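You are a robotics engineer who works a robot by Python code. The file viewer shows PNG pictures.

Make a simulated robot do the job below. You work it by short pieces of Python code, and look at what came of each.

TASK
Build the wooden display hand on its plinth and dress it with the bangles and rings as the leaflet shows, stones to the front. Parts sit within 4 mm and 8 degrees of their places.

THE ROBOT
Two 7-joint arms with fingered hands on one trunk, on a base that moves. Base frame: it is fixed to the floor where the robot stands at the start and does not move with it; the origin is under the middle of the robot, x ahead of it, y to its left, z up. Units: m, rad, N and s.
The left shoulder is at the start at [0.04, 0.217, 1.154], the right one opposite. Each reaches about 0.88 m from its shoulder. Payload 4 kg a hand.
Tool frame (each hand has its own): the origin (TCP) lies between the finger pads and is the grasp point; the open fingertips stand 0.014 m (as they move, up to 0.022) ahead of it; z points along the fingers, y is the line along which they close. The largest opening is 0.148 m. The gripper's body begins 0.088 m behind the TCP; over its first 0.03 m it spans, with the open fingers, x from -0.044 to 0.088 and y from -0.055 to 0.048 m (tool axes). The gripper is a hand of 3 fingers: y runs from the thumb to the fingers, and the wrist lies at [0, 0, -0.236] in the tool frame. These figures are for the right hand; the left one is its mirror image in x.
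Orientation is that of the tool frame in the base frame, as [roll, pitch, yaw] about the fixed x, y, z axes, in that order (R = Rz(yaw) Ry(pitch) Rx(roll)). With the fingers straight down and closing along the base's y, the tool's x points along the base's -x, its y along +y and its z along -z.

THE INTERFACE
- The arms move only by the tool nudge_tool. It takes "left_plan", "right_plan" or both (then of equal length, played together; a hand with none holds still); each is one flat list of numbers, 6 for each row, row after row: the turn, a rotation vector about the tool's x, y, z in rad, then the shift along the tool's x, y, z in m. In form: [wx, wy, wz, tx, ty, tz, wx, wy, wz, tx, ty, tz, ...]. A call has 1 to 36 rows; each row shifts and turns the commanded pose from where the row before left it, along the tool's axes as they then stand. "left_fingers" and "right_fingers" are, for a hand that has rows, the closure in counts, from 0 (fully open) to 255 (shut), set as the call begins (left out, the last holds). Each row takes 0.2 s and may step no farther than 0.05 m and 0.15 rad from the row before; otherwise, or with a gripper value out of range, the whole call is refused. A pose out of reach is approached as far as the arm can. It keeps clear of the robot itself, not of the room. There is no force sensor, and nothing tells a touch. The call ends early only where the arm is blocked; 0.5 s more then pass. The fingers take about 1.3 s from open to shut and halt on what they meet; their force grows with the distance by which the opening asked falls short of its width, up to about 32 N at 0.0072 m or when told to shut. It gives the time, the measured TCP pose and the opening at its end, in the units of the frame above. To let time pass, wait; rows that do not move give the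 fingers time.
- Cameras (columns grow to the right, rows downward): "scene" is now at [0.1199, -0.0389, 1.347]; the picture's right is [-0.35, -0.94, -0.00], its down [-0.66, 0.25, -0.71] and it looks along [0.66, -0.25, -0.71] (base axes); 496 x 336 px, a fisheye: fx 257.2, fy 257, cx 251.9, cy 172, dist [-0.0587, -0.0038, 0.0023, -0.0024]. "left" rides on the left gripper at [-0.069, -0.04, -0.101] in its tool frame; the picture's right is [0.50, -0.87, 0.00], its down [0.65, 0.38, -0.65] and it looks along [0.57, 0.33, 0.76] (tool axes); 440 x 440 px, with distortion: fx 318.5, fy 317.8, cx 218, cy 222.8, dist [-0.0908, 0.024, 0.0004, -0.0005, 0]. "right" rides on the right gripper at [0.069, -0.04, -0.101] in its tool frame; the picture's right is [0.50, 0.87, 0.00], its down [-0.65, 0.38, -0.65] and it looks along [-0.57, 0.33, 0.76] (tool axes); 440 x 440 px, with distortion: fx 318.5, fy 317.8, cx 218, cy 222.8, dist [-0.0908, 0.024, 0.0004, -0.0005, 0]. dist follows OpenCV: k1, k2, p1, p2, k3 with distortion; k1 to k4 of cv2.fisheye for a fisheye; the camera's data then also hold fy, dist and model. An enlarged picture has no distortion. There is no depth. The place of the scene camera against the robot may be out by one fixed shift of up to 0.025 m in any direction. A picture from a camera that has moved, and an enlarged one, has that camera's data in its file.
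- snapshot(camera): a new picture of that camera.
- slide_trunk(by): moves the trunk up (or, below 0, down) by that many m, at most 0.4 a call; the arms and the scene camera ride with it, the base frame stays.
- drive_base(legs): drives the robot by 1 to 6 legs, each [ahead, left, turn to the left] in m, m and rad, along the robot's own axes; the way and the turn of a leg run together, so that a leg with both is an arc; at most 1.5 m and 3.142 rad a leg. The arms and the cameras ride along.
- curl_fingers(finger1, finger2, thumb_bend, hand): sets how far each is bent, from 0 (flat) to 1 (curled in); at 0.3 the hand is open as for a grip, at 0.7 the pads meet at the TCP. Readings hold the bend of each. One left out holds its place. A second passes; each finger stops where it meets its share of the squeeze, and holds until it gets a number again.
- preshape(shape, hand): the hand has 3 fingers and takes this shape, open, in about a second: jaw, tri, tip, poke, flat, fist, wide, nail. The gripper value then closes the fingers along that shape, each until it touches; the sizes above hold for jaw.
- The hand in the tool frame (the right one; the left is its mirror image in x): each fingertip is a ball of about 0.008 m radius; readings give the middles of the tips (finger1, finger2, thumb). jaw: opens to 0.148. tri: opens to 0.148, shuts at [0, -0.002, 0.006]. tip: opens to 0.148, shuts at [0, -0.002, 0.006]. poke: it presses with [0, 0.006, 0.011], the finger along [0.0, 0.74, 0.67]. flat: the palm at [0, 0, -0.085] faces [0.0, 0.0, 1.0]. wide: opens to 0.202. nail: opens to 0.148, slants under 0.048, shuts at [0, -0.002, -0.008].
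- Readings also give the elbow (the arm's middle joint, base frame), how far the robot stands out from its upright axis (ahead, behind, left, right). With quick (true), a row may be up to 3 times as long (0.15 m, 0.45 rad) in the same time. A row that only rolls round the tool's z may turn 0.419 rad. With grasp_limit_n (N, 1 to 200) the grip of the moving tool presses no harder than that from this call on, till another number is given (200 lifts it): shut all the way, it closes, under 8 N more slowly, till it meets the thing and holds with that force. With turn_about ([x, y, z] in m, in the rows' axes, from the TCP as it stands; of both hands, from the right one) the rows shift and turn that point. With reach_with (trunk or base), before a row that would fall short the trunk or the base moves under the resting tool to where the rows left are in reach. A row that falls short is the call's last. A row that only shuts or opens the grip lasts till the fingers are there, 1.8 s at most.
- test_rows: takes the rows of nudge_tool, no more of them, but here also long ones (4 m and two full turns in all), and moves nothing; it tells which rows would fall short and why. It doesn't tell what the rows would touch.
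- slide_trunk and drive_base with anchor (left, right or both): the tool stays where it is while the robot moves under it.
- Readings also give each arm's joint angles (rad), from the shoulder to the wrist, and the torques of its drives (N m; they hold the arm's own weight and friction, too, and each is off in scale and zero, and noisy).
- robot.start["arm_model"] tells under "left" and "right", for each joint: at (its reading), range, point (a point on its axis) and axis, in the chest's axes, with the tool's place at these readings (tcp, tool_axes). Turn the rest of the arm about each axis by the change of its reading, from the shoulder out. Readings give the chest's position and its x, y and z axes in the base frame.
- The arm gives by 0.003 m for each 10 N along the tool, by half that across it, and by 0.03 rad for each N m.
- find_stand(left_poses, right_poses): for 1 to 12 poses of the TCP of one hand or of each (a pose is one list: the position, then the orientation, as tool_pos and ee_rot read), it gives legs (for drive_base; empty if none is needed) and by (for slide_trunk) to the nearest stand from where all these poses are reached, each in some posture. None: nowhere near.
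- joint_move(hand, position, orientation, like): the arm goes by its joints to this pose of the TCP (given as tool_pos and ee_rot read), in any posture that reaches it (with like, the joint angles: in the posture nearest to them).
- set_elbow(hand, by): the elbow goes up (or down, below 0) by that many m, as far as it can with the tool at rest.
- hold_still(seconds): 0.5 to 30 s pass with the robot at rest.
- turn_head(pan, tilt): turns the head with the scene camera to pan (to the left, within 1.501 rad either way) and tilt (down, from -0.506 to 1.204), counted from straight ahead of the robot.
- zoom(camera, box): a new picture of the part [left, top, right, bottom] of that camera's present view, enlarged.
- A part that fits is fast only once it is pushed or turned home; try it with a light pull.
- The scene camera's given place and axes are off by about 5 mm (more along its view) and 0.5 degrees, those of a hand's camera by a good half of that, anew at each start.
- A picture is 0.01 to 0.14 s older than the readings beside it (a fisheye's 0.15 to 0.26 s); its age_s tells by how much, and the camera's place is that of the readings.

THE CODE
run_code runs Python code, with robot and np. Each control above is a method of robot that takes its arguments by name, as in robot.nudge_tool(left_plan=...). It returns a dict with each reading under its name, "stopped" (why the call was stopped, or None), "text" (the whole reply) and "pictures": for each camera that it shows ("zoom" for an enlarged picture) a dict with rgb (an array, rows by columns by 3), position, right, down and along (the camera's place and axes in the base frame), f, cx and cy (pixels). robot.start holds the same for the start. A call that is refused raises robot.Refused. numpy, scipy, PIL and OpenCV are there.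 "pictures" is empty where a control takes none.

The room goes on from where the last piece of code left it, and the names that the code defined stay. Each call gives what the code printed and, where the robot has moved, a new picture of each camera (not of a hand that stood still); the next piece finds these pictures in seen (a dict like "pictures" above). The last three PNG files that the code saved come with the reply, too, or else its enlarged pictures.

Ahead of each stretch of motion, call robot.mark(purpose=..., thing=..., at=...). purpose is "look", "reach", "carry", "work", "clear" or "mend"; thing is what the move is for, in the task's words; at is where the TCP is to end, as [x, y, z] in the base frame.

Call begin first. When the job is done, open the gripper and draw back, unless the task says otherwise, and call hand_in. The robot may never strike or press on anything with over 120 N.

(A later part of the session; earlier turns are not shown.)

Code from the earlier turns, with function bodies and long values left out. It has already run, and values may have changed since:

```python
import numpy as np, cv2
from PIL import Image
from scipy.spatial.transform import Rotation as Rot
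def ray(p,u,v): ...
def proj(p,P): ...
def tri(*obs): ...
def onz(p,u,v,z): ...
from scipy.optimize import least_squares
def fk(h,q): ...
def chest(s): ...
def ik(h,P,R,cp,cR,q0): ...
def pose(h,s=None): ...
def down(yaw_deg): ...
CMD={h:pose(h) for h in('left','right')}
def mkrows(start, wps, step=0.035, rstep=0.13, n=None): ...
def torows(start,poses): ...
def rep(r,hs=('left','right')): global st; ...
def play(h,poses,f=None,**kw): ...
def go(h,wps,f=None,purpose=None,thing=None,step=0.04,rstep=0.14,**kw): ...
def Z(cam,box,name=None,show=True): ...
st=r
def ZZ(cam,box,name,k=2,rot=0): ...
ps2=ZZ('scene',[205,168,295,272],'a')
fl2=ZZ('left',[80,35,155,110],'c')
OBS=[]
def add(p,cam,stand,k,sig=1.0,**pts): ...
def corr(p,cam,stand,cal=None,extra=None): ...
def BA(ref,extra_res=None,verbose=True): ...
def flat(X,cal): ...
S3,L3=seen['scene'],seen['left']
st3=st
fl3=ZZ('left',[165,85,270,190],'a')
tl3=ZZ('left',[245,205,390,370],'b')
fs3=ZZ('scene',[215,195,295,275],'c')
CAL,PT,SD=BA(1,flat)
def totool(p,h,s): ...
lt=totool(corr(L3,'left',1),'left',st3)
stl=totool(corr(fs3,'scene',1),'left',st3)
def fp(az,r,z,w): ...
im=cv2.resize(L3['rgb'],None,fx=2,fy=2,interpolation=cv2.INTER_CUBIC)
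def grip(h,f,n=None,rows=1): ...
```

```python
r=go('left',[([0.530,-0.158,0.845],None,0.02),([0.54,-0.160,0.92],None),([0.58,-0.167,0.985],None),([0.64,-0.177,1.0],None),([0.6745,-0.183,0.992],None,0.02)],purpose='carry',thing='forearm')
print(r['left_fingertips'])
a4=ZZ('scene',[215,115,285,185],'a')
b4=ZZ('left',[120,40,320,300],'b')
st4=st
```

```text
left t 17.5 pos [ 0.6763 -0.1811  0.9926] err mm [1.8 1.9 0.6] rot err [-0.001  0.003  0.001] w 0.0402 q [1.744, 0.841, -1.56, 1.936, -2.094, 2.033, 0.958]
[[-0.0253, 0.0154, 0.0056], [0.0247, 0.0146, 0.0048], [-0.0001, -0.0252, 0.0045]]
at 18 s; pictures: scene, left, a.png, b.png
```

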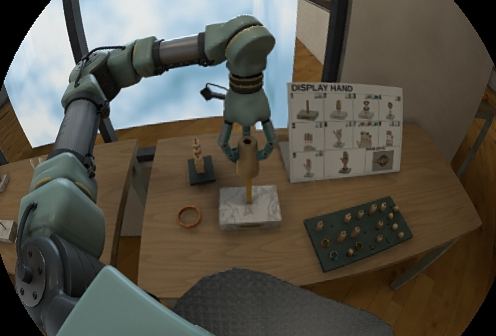

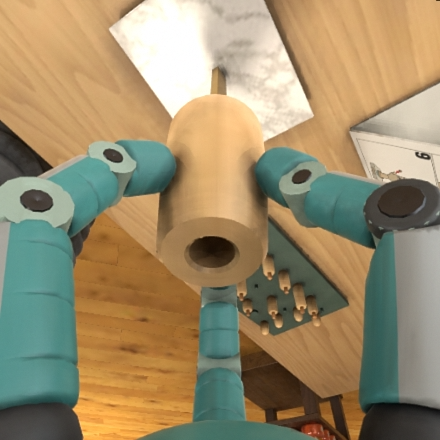

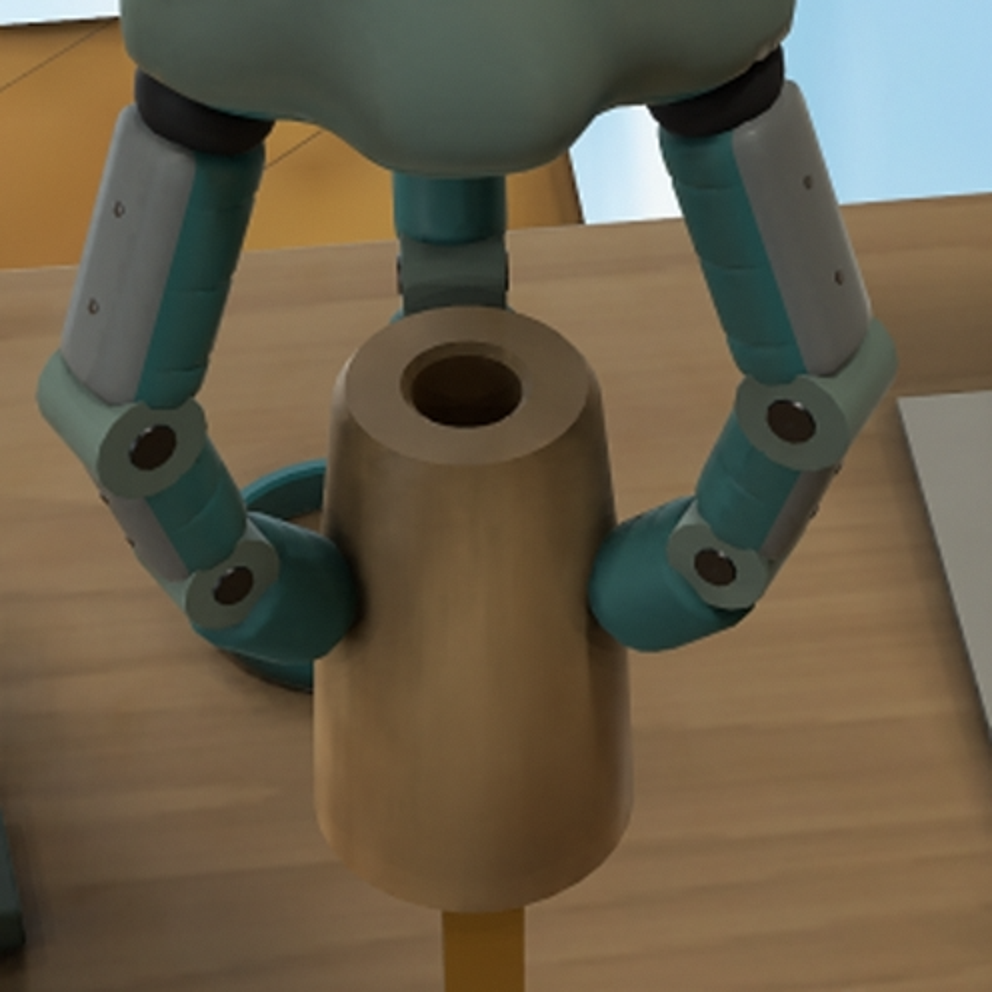

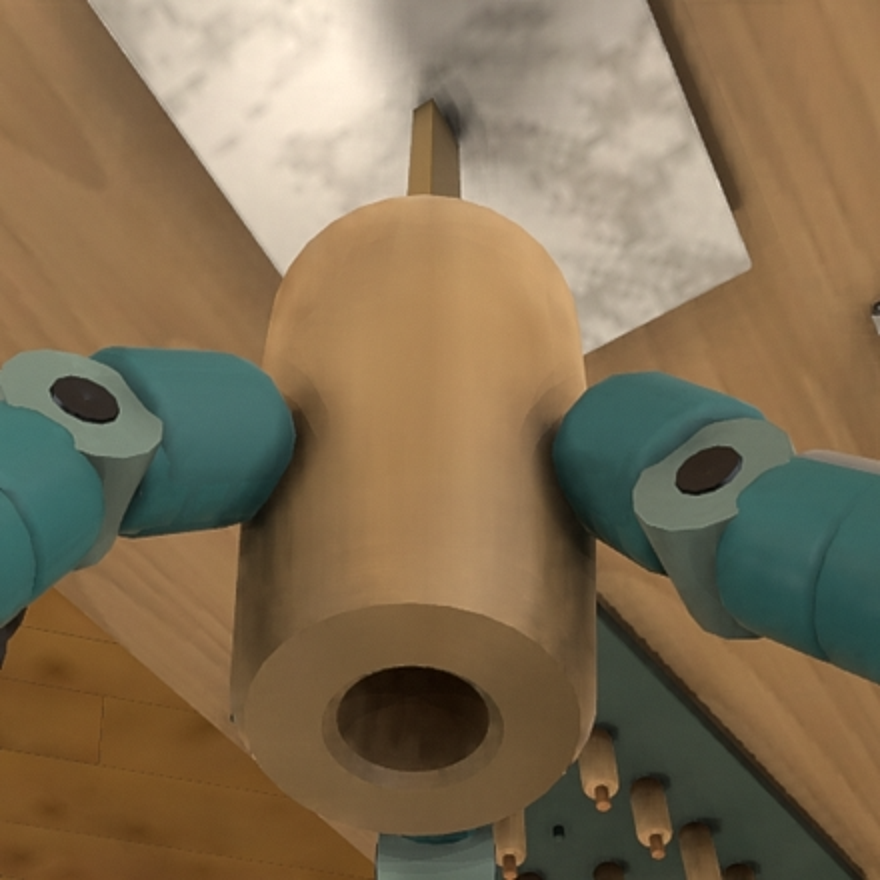

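```python
def basis(a):
    a=np.array(a,float);a=a/np.linalg.norm(a);u=np.cross([0,1.,0],a) if abs(a[1])<0.9 else np.cross([1.,0,0],a);u/=np.linalg.norm(u);return u,np.cross(a,u),a
def circ(B,a,h,r,n=72):
    u,v,a=basis(a);t=np.linspace(0,2*np.pi,n,endpoint=False)
    return np.array(B)+a*h+r*(np.cos(t)[:,None]*u+np.sin(t)[:,None]*v)
from scipy.spatial import ConvexHull
def outline(p,B,a,prof):
    q=proj(p,np.concatenate([circ(B,a,h,r) for h,r in prof]));return q[ConvexHull(q).vertices]
def sdist(poly,pts):
    e=np.roll(poly,-1,0)-poly;n=np.stack([e[:,1],-e[:,0]],1);n/=np.linalg.norm(n,axis=1)[:,None]+1e-12
    return (np.einsum('pej,ej->pe',pts[:,None]-poly[None],n)).max(1)
def K2(pts,k=2):return (np.array(pts,float)+0.5)/k-0.5
def rres(obs,B,a,profs):
    return np.concatenate([sdist(outline(p,B,a,profs[k]),pts) for p,k,pts in obs])
def draw(p,polys,name,k=2,pts=()):
    im=cv2.resize(p['rgb'],None,fx=k,fy=k,interpolation=cv2.INTER_CUBIC)
    for q in polys: cv2.polylines(im,[np.round(((q+0.5)*k-0.5)*16).astype(np.int32)],True,(255,0,0),1,cv2.LINE_AA,4)
    for q in pts: cv2.circle(im,tuple(int(x) for x in np.round((q+0.5)*k-0.5)),2,(0,255,0),-1)
    if name: Image.fromarray(im).save(name+'.png')
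    return im
C=lambda p,cam,stand=1:corr(p,cam,stand)
o0=[(C(fl2,'left'),'top',K2([(119,570),(275,407),(524,650),(375,820),(180,440),(470,485),(190,725),(490,755)])),
    (C(fl2,'left'),'bot',K2([(420,102),(505,87),(600,110),(700,180),(770,300),(787,390),(770,490)])),
    (C(ps2,'scene'),'top',K2([(524,615),(448,685),(599,685),(524,755)])),(C(ps2,'scene'),'bot',K2([(524,937),(460,915),(590,912),(428,860),(620,855)])),
    (C(fs3,'scene'),'top',K2([(472,475),(377,563),(567,563),(472,652)])),(C(fs3,'scene'),'bot',K2([(472,884),(390,850),(560,845),(351,780),(595,780)]))]
pf=lambda H,rt,rb:dict(top=[(H,rt)],bot=[(0,rb)])
s=least_squares(lambda x:rres(o0,x[:3],[0,0,1],pf(*x[3:])),[0.53,-0.159,0.763,0.086,0.0175,0.025],x_scale=1e-3);print(s.x,s.fun.std());FA=s.x
o1=[(C(a4,'scene'),'top',K2([(466,306),(346,385),(589,383),(468,464)])),(C(a4,'scene'),'bot',K2([(475,912),(400,897),(550,895),(316,810),(632,805),(340,860),(612,853)])),
    (C(b4,'left'),'top',K2([(412,603),(246,725),(581,722),(412,835),(300,637),(530,640)])),(C(b4,'left'),'bot',K2([(425,194),(340,218),(510,218),(290,270),(560,268)]))]
s=least_squares(lambda x:rres(o1,x[:3],[x[3],x[4],1],pf(*FA[3:])),[0.675,-0.18,0.93,0,0],x_scale=1e-3);print(s.x,s.fun.std())
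P,R=pose('left');print('in tool',R.T@(s.x[:3]-P),R.T@np.r_[s.x[3:],1])
PY=np.arctan2(*(PT['pBL']+PT['pBR']-PT['pFL']-PT['pFR'])[1::-1]);PY2=np.arctan2(*(PT['pBL']+PT['pFL']-PT['pBR']-PT['pFR'])[1::-1])-np.pi/2;print(np.degrees([PY,PY2]))
def box(c,yaw,hx,hy,z0,z1):
    Rz=Rot.from_euler('z',yaw).as_matrix();return np.array([np.r_[c[:2],0]+Rz@[sx*hx,sy*hy,z] for sx in(-1,1) for sy in(-1,1) for z in(z0,z1)])
def hull(p,P):q=proj(p,P);return q[ConvexHull(q).vertices]
for p,n in ((C(a4,'scene'),'a'),(C(b4,'left'),'b')):
    draw(p,[outline(p,s.x[:3],[s.x[3],s.x[4],1],q) for q in pf(*FA[3:]).values()]+[hull(p,box(PT['rod'],PY,.003,.007,.798,.9135))],n)
```

```text
[ 0.5303 -0.1587  0.7609  0.0884  0.0181  0.0263] 1.5827022574789253
[ 0.6748 -0.182   0.9283 -0.0013 -0.0069] 1.2066501238190988
in tool [0.0011 0.0012 0.0643] [ 0.008   0.0027 -1.    ]
[-9.2945 -9.1824]
at 18 s; pictures: a.png, b.png
```

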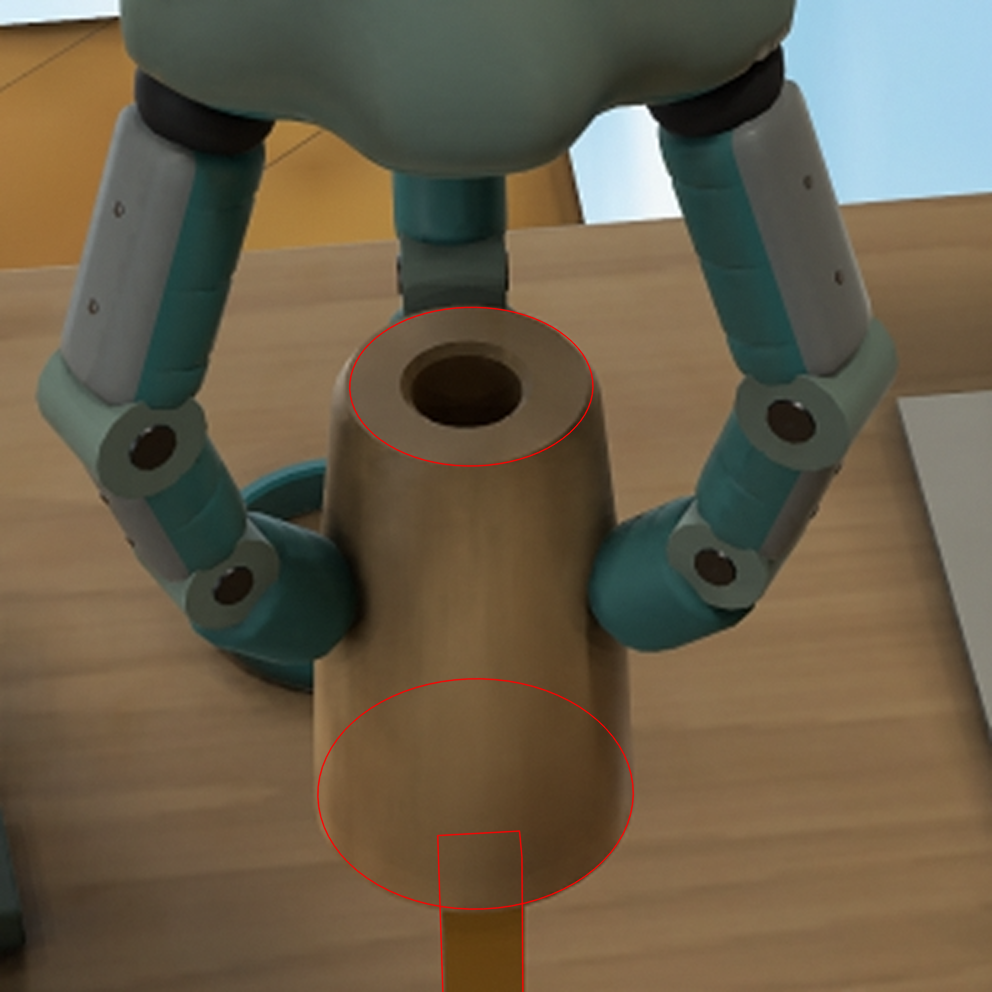

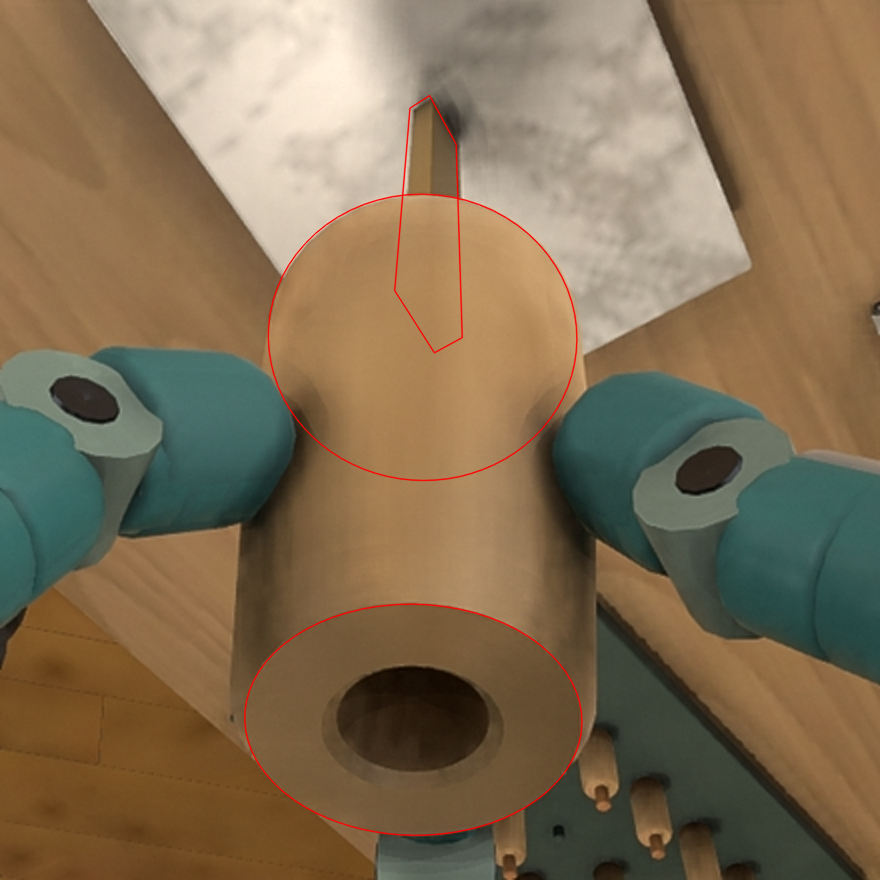

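```python
r=go('left',[([0.6760,-0.1838,0.983],None,0.005)],purpose='carry',thing='forearm')
e=np.array([0.6774,-0.1823])-pose('left')[0][:2];print(e)
xy=CMD['left'][0][:2]+e*0.8
r=go('left',[([*xy,0.975],None,0.004),([*xy,0.955],None,0.007)],purpose='carry',thing='forearm')
print(r['left_fingertips'],r['left_joint torques'])
```

```text
left t 18.5 pos [ 0.6775 -0.1822  0.9833] err mm [1.5 1.6 0.3] rot err [-0.001  0.002 -0.001] w 0.0402 q [1.724, 0.841, -1.564, 1.936, -2.105, 2.018, 0.967]
[-0.0001 -0.0001]
left t 20.2 pos [ 0.6763 -0.1833  0.9564] err mm [0.4 0.6 1.4] rot err [0.001 0.001 0.001] w 0.04 q [1.662, 0.845, -1.571, 1.95, -2.135, 1.967, 1.002]
[[-0.0242, 0.0153, 0.0051], [0.0246, 0.0164, 0.0055], [-0.0001, -0.0252, 0.0045]] [13.71, -0.06, 7.28, 0.34, -0.03, -0.15, -0.04]
at 20 s; pictures: scene, left
```

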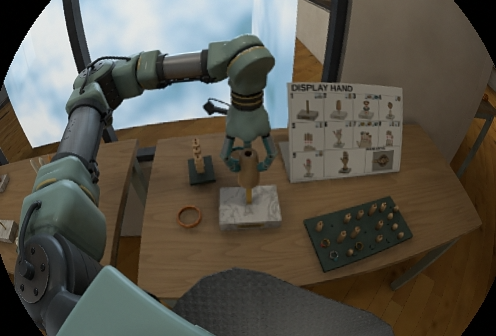

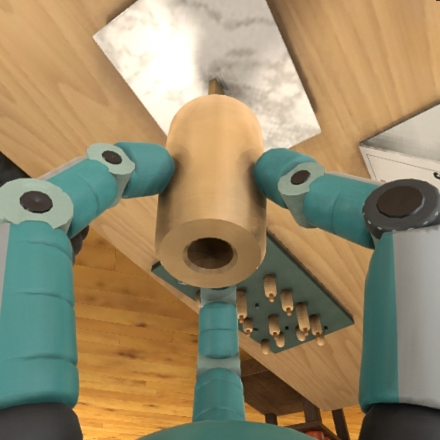

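```python
xy=xy+[0.0006,0.0004]
r=go('left',[([*xy,0.872],None,0.014),([*xy,0.861],None,0.005)],purpose='carry',thing='forearm')
print(r['left_fingertips'],r['left_joint torques'])
a5=ZZ('scene',[215,160,285,230],'a')
```

```text
left t 22.3 pos [ 0.6775 -0.1837  0.8647] err mm [ 1.  -0.2  3.7] rot err [-0.001  0.002  0.001] w 0.0402 q [1.452, 0.84, -1.613, 1.934, -2.246, 1.778, 1.087]
[[-0.0249, 0.0153, 0.005], [0.0253, 0.0154, 0.0055], [-0.0003, -0.0228, 0.0044]] [13.66, 0.51, 5.75, 1.05, 0.12, 0.03, -0.01]
at 22 s; pictures: scene, left, a.png
```

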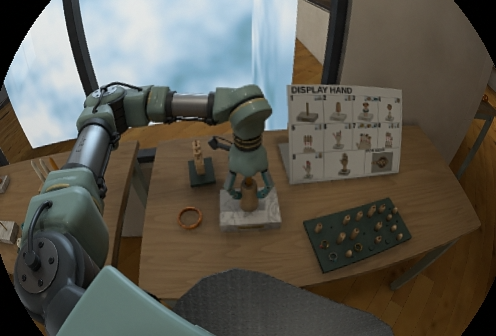

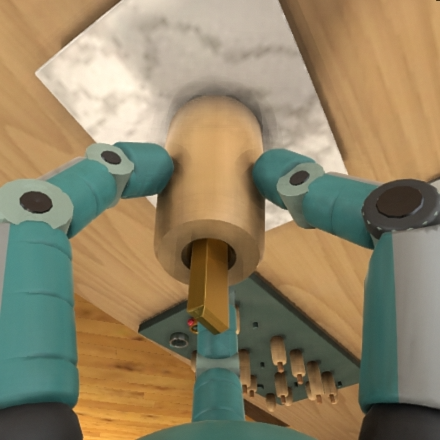

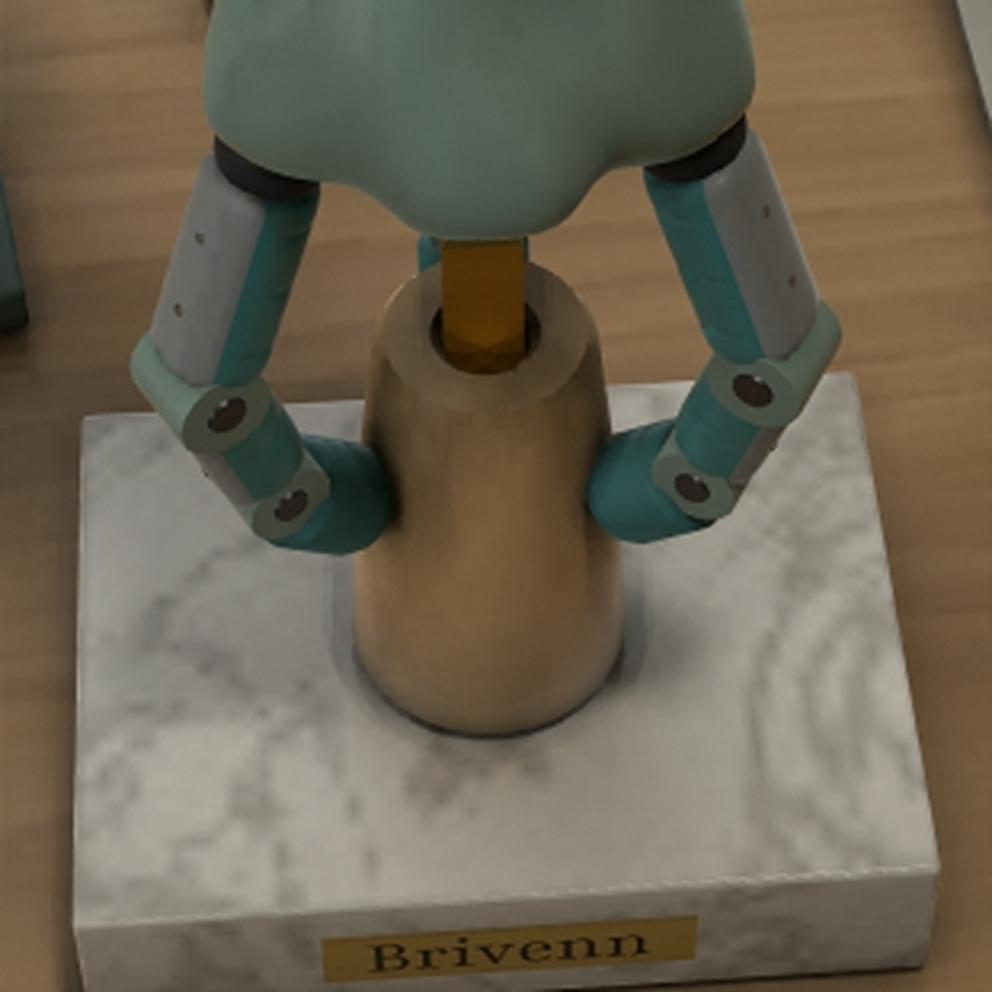

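```python
print(st['chest position'],st['chest axes'])
robot.mark(purpose='clear',thing='forearm',at=[float(x) for x in CMD['left'][0]])
r=grip('left',85)
wp=[([*xy,0.935],None),([0.72,-0.186,0.955],down(-105)),([0.82,-0.193,0.92],down(-120)),([0.899,-0.198,0.845],down(-130))]
print(robot.test_rows(left_plan=torows(CMD['left'],mkrows(CMD['left'],wp+[([0.9,-0.198,0.777],None)])))['text'])
r=go('left',wp,purpose='reach',thing='teal bangle')
print(st['chest position'],st['left_fingertips']);st6=st
a6=ZZ('scene',[205,120,275,190],'a')
b6=ZZ('left',[120,30,320,230],'b')
```

```text
[0.1791, -0.0618, 1.163] [[0.7557, -0.6549, -0.0033], [0.6549, 0.7557, 0.0006], [0.0021, -0.0027, 1.0]]
left t 24.0 pos [ 0.6777 -0.1819  0.861 ] err mm [1.2 1.6 0. ] rot err [-0.001  0.002  0.001] w 0.0979 q [1.449, 0.84, -1.613, 1.932, -2.248, 1.775, 1.087]
tips [[-0.0499, 0.0283, 0.0058], [0.0488, 0.0284, 0.0064], [-0.0003, -0.0577, 0.0064]]
every row is in reach
left fingertips at the last pose, as now bent (base frame): [[0.911, -0.141, 0.772], [0.847, -0.217, 0.772], [0.945, -0.235, 0.772]]
left t 26.6 pos [ 0.902  -0.1979  0.8456] err mm [3.  0.1 0.6] rot err [ 0.001  0.005 -0.003] w 0.0983 q [1.485, 0.579, -1.71, 0.766, -1.986, 1.663, -0.304]
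[0.1795, -0.0622, 1.163] [[-0.0499, 0.0283, 0.0058], [0.0488, 0.0284, 0.0064], [-0.0003, -0.0577, 0.0064]]
at 27 s; pictures: scene, left, a.png, b.png
```

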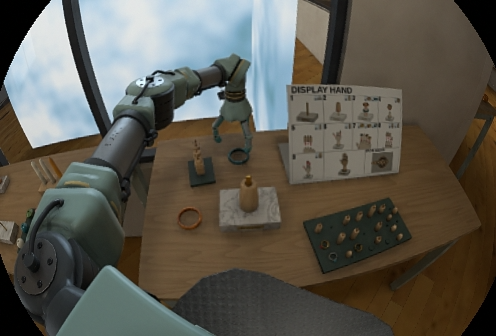

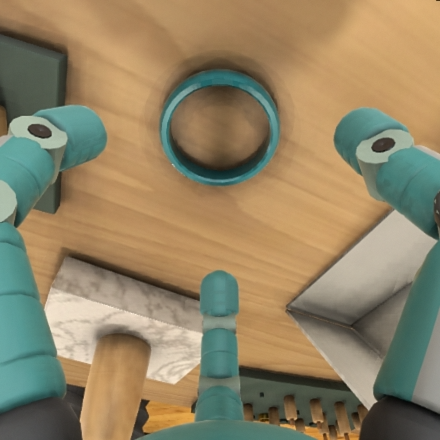

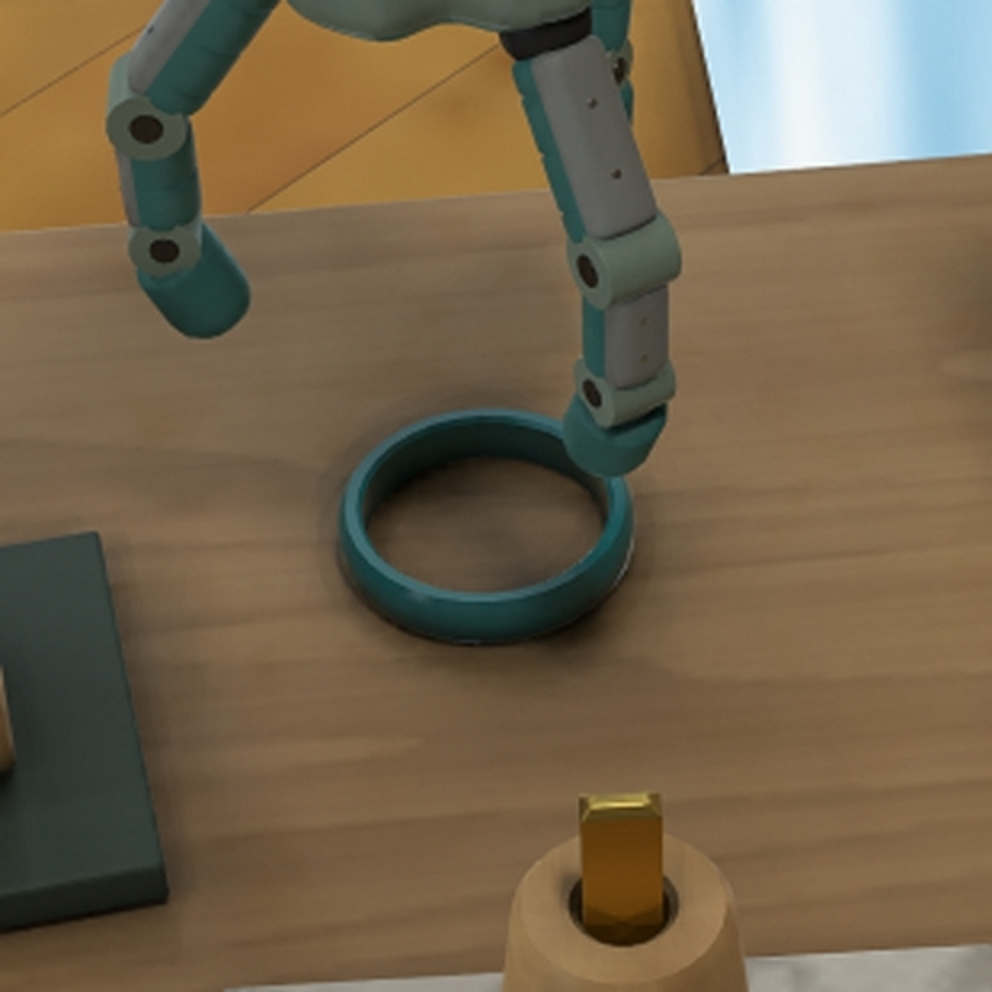

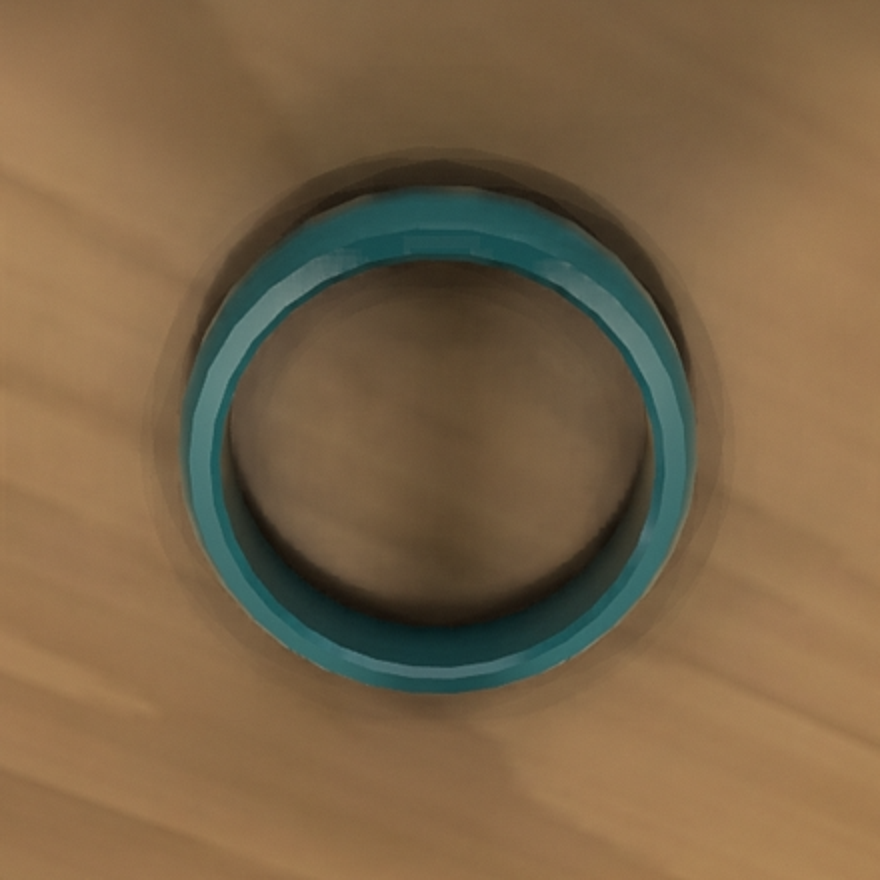

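```python
c6=ZZ('left',[35,240,205,410],'a')
d6=ZZ('left',[235,355,375,440],'b')
o=[(C(b6,'left'),'in',K2([(440,260),(300,310),(580,305),(224,460),(652,460),(440,668),(290,610),(590,608)])),(C(a6,'scene'),'in',K2([(485,420),(362,510),(485,592),(400,572),(575,568)])),
   (C(b6,'left'),'out',K2([(182,440),(695,440),(440,186),(440,693),(260,255),(620,255)])),(C(a6,'scene'),'out',K2([(339,530),(634,525),(485,644),(485,409)]))]
pb=lambda H,ri,ro:{'in':[(H,ri)],'out':[(0,ro-.002),(H*.25,ro-.0005),(H/2,ro),(H*.75,ro-.0005),(H,ro-.002)]}
s=least_squares(lambda x:rres(o,x[:3],[0,0,1],pb(*x[3:])),[0.9,-0.198,0.763,0.013,0.029,0.035],x_scale=1e-3);print(s.x,s.fun.std());BG=s.x
```

```text
[ 0.899  -0.2002  0.7615  0.0133  0.0298  0.0361] 2.271901303863777
at 27 s; pictures: a.png, b.png
```

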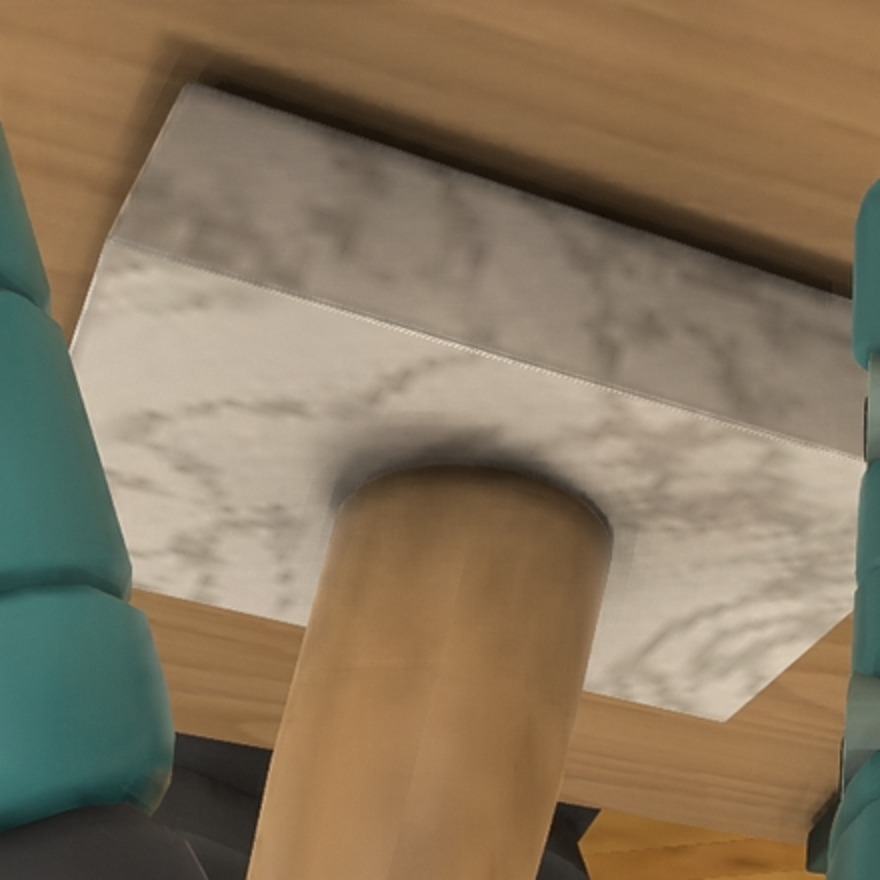

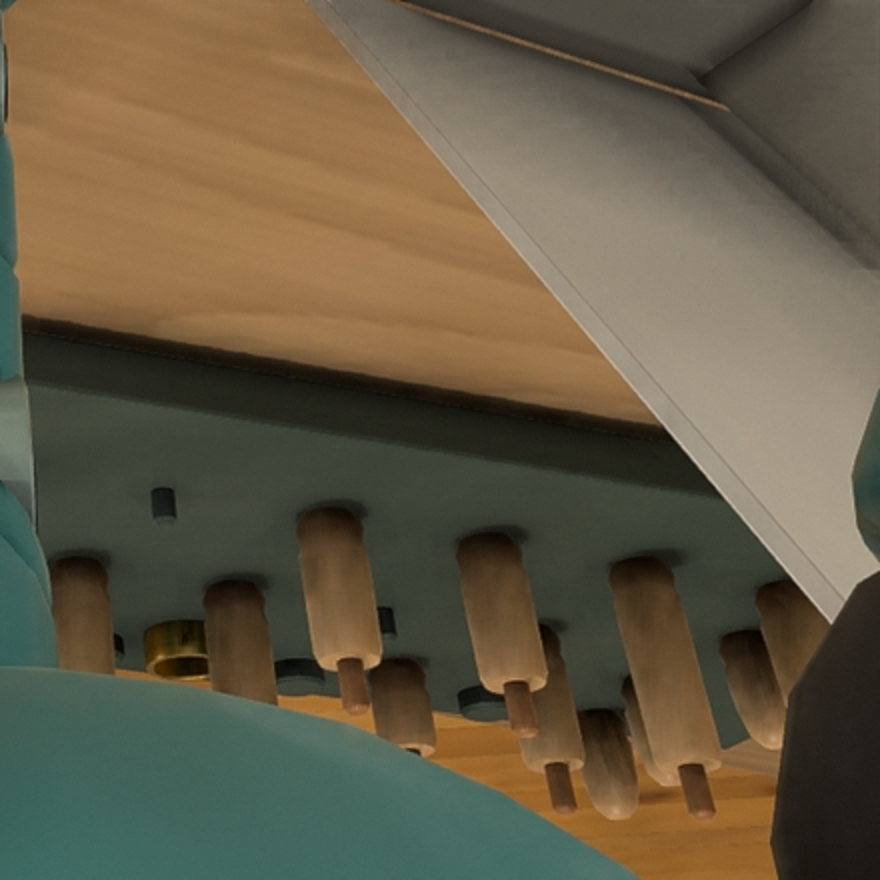

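```python
add(c6,'left',1,2,1.0,pBL=(108,238),pFR=(725,721))
add(d6,'left',1,2,0.8,M2=(357,709),M3=(526,733),L3=(704,814),M5=(565,809),d2=(299,676))
add(b6,'left',1,2,2.0,teal=(438,456));add(a6,'scene',1,2,1.0,teal=(486,508),rod=(621,798))
add(b4,'left',1,2,1.0,pBR=(751,266),M4=(658,854))
OBS.pop()
add(a5,'scene',1,2,1.0,pBL=(84,415),pBR=(856,372),pFL=(74,925),pFR=(938,868))
CAL,PT,SD=BA(1,flat)
for n in ('fore','rod','rodFL','L1','tNR','teal','pFL','p1','p4'):print(n,PT[n],np.round(SD[n],1))
o=[(C(b6,'left'),'in',K2([(440,260),(300,310),(580,305),(224,460),(652,460),(440,668),(290,610),(590,608)])),(C(a6,'scene'),'in',K2([(485,420),(362,510),(485,592),(400,572),(575,568)])),
   (C(b6,'left'),'out',K2([(182,440),(695,440),(440,186),(440,693),(260,255),(620,255)])),(C(a6,'scene'),'out',K2([(339,530),(634,525),(485,644),(485,409)]))]
s=least_squares(lambda x:rres(o,x[:3],[0,0,1],pb(*x[3:])),[0.9,-0.198,0.763,0.013,0.029,0.035],x_scale=1e-3);print(s.x,s.fun.std());BG=s.x
```

```text
rms 0.6763831122772079 bad [('left', 1, 'd2', array([-0.5,  4.1]))]
scene [ 0.0048  0.0023 -0.0138  0.0001  0.0041  0.0085]
left [ 0.0014  0.0014 -0.0001 -0.0004 -0.0054 -0.0054]
right [ 0.001  -0.0012  0.001  -0.0031  0.0008  0.0051]
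shift [-0.0021 -0.0007  0.0059]
st {0: array([ 0.0002, -0.0002,  0.0019])}
sd [0.0019 0.0037 0.0043 0.0022 0.0023 0.0019 0.001  0.0017 0.0019 0.0015 0.0019 0.002  0.0017 0.0018 0.0021 0.0024 0.0023 0.0022 0.0019 0.0019 0.0058]
fore [ 0.5288 -0.1596  0.8494] [1.  1.  2.3]
rod [ 0.674  -0.184   0.9151] [0.9 0.9 2.3]
rodFL [ 0.6719 -0.1765  0.7977] [1.  0.9 2.4]
L1 [ 0.5087 -0.3873  0.8253] [0.9 0.9 2.3]
tNR [ 0.4414 -0.6275  0.7738] [1.1 1.5 2.5]
teal [ 0.9002 -0.1994  0.773 ] [1.2 1.1 2.5]
pFL [ 0.6274 -0.0951  0.7974] [1.1 1.  2.4]
p1 [ 0.8911 -0.067   0.8724] [2.3 1.3 2.7]
p4 [ 0.8257 -0.068   0.863 ] [2.  1.2 2.6]
[ 0.8973 -0.2001  0.7616  0.0133  0.0297  0.0361] 1.2605308208513004
at 27 s; pictures: none, as the robot has not moved
```

```python
r=go('left',[([0.8945,-0.200,0.795],None,0.026),([0.8945,-0.200,0.7765],None,0.007)],f=105,purpose='reach',thing='teal bangle')
print(st['chest position'],st['left_fingertips'],r['left_joint torques'])
a7=ZZ('scene',[215,130,265,180],'a')
```

```text
left t 28.0 pos [ 0.8967 -0.2004  0.7773] err mm [ 2.2 -0.4  0.8] rot err [ 0.003  0.004 -0.003] w 0.0865 q [1.368, 0.534, -1.672, 0.686, -1.979, 1.555, -0.29]
[0.1791, -0.0626, 1.1551] [[-0.0437, 0.0255, 0.0047], [0.0442, 0.0257, 0.0061], [-0.0002, -0.0517, 0.0056]] [18.15, 0.58, 4.23, 0.18, -0.09, -0.16, -0.07]
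at 28 s; pictures: scene, left, a.png
```

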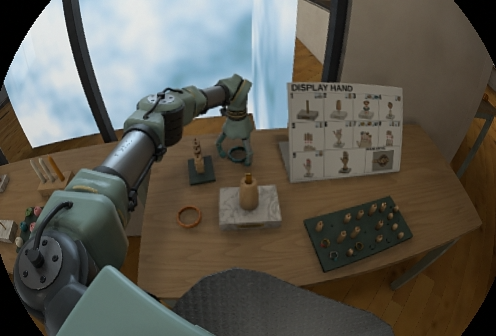

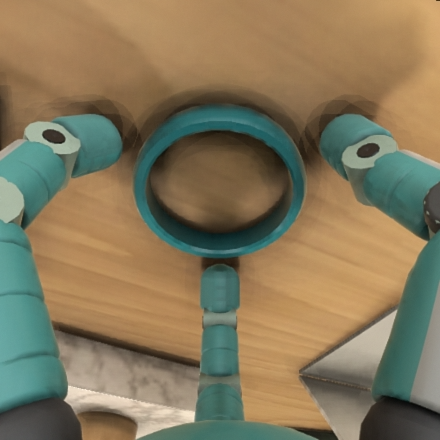

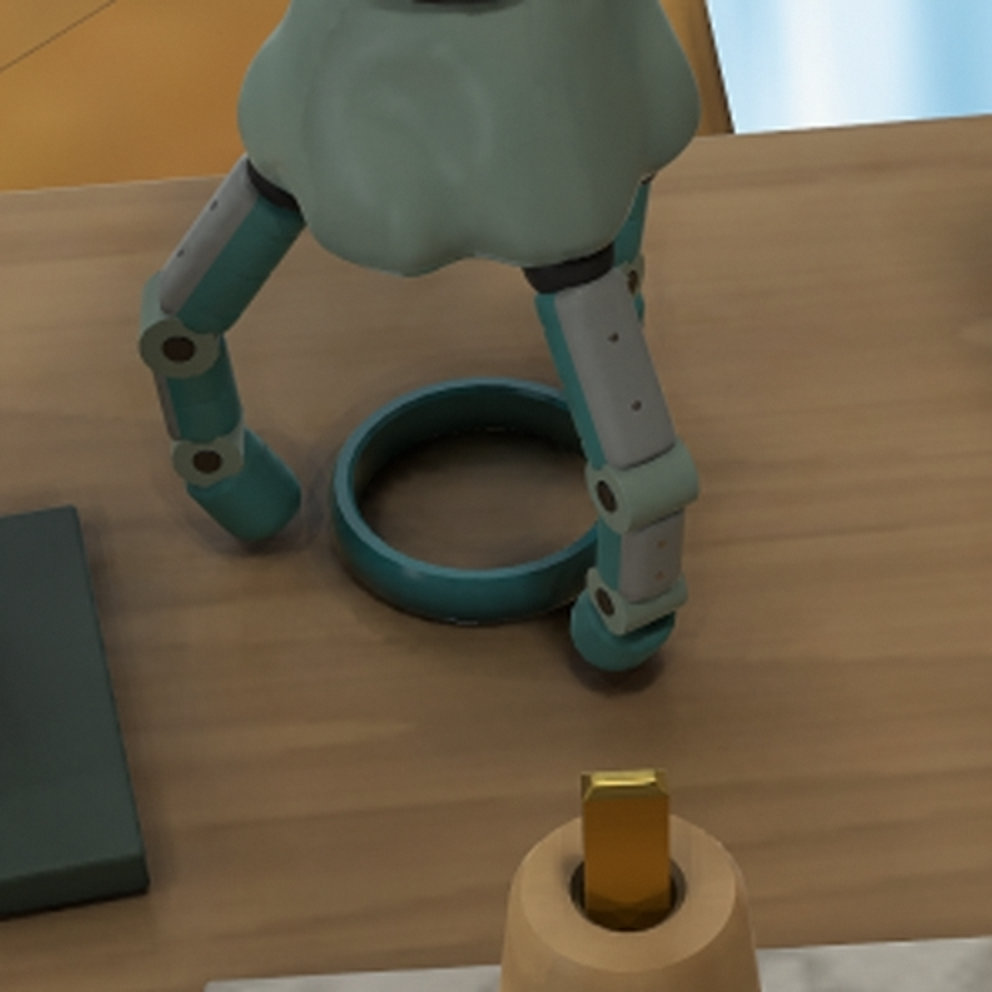

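```python
r=go('left',[([0.895,-0.200,0.7755],None),([0.895,-0.200,0.7755],None)],f=255,grasp_limit_n=10)
r=grip('left',255,10)
r=go('left',[([0.895,-0.200,0.80],None,0.012)],purpose='carry',thing='teal bangle')
print(st['left_fingertips']);st8=st
a8=ZZ('scene',[215,120,265,170],'a')
b8=ZZ('left',[110,70,330,290],'b')
```

```text
left t 29.2 pos [ 0.897  -0.2007  0.7769] err mm [ 2.  -0.7  1.4] rot err [ 0.002  0.003 -0.003] w 0.0672 q [1.368, 0.532, -1.672, 0.677, -1.979, 1.553, -0.293]
left t 30.5 pos [ 0.8967 -0.2005  0.777 ] err mm [ 1.7 -0.5  1.5] rot err [ 0.002  0.003 -0.003] w 0.0659 q [1.368, 0.534, -1.672, 0.684, -1.979, 1.553, -0.29]
tips [[-0.0367, 0.0212, 0.0046], [0.0351, 0.0195, 0.0066], [0.0006, -0.0408, 0.0057]]
left t 31.5 pos [ 0.8958 -0.2     0.8005] err mm [0.8 0.  0.5] rot err [ 0.002  0.003 -0.003] w 0.0659 q [1.415, 0.564, -1.686, 0.75, -1.988, 1.595, -0.271]
[[-0.0367, 0.0212, 0.0046], [0.0351, 0.0195, 0.0066], [0.0006, -0.0408, 0.0057]]
at 32 s; pictures: scene, left, a.png, b.png
```

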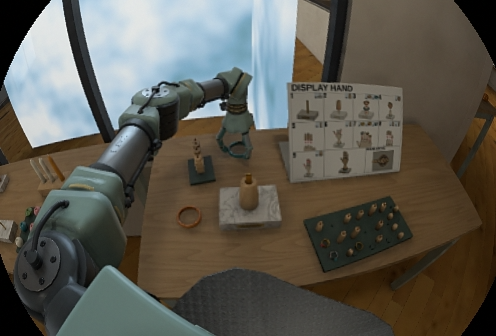

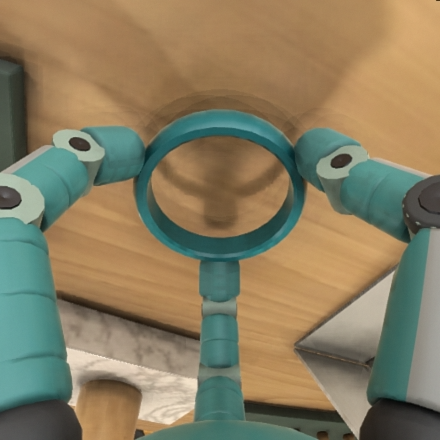

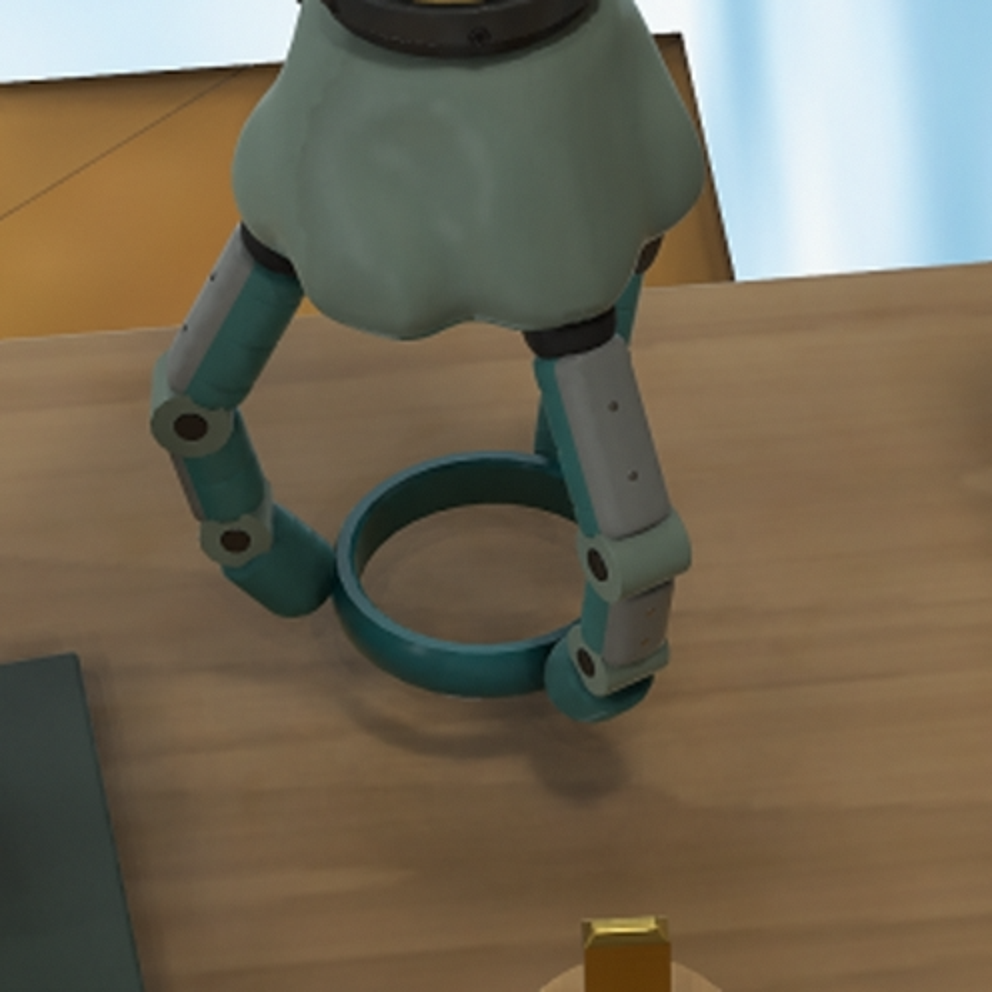

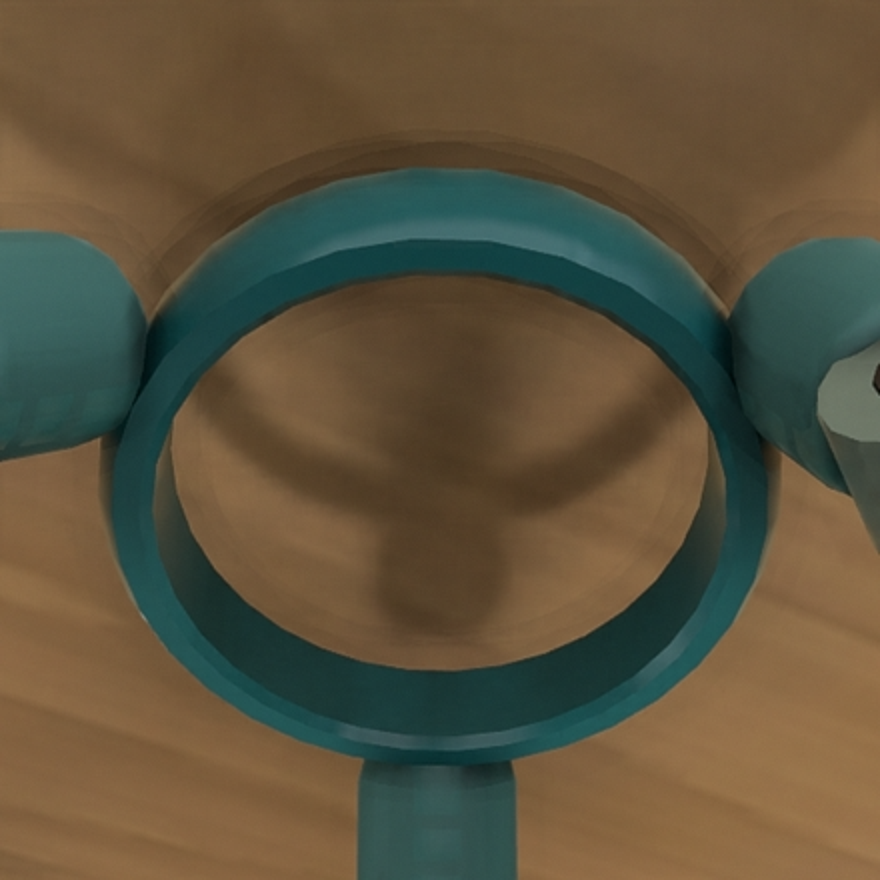

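```python
r=go('left',[([0.86,-0.197,0.88],down(-125)),([0.78,-0.191,0.945],down(-115)),([0.70,-0.186,0.955],down(-103)),([0.6735,-0.1845,0.945],down(-100),0.02),([0.6735,-0.1845,0.89],None,0.025)],purpose='carry',thing='teal bangle')
e=np.array([0.6745,-0.184])-pose('left')[0][:2];print(e)
xy=CMD['left'][0][:2]+e*0.8
r=go('left',[([*xy,0.85],None,0.02),([*xy,0.836],None,0.007)],purpose='carry',thing='teal bangle')
a9=ZZ('scene',[215,165,285,235],'a');st9=st
```

```text
left t 35.6 pos [ 0.6744 -0.1846  0.8909] err mm [ 0.9 -0.1  0.9] rot err [ 0.001  0.006 -0.004] w 0.0659 q [1.527, 0.84, -1.599, 1.953, -2.203, 1.847, 1.066]
[0.0001 0.0006]
left t 37.3 pos [ 0.6763 -0.1817  0.8375] err mm [2.7 2.3 1.5] rot err [ 0.001  0.006 -0.004] w 0.0659 q [1.414, 0.831, -1.618, 1.923, -2.265, 1.749, 1.101]
at 37 s; pictures: scene, left, a.png
```

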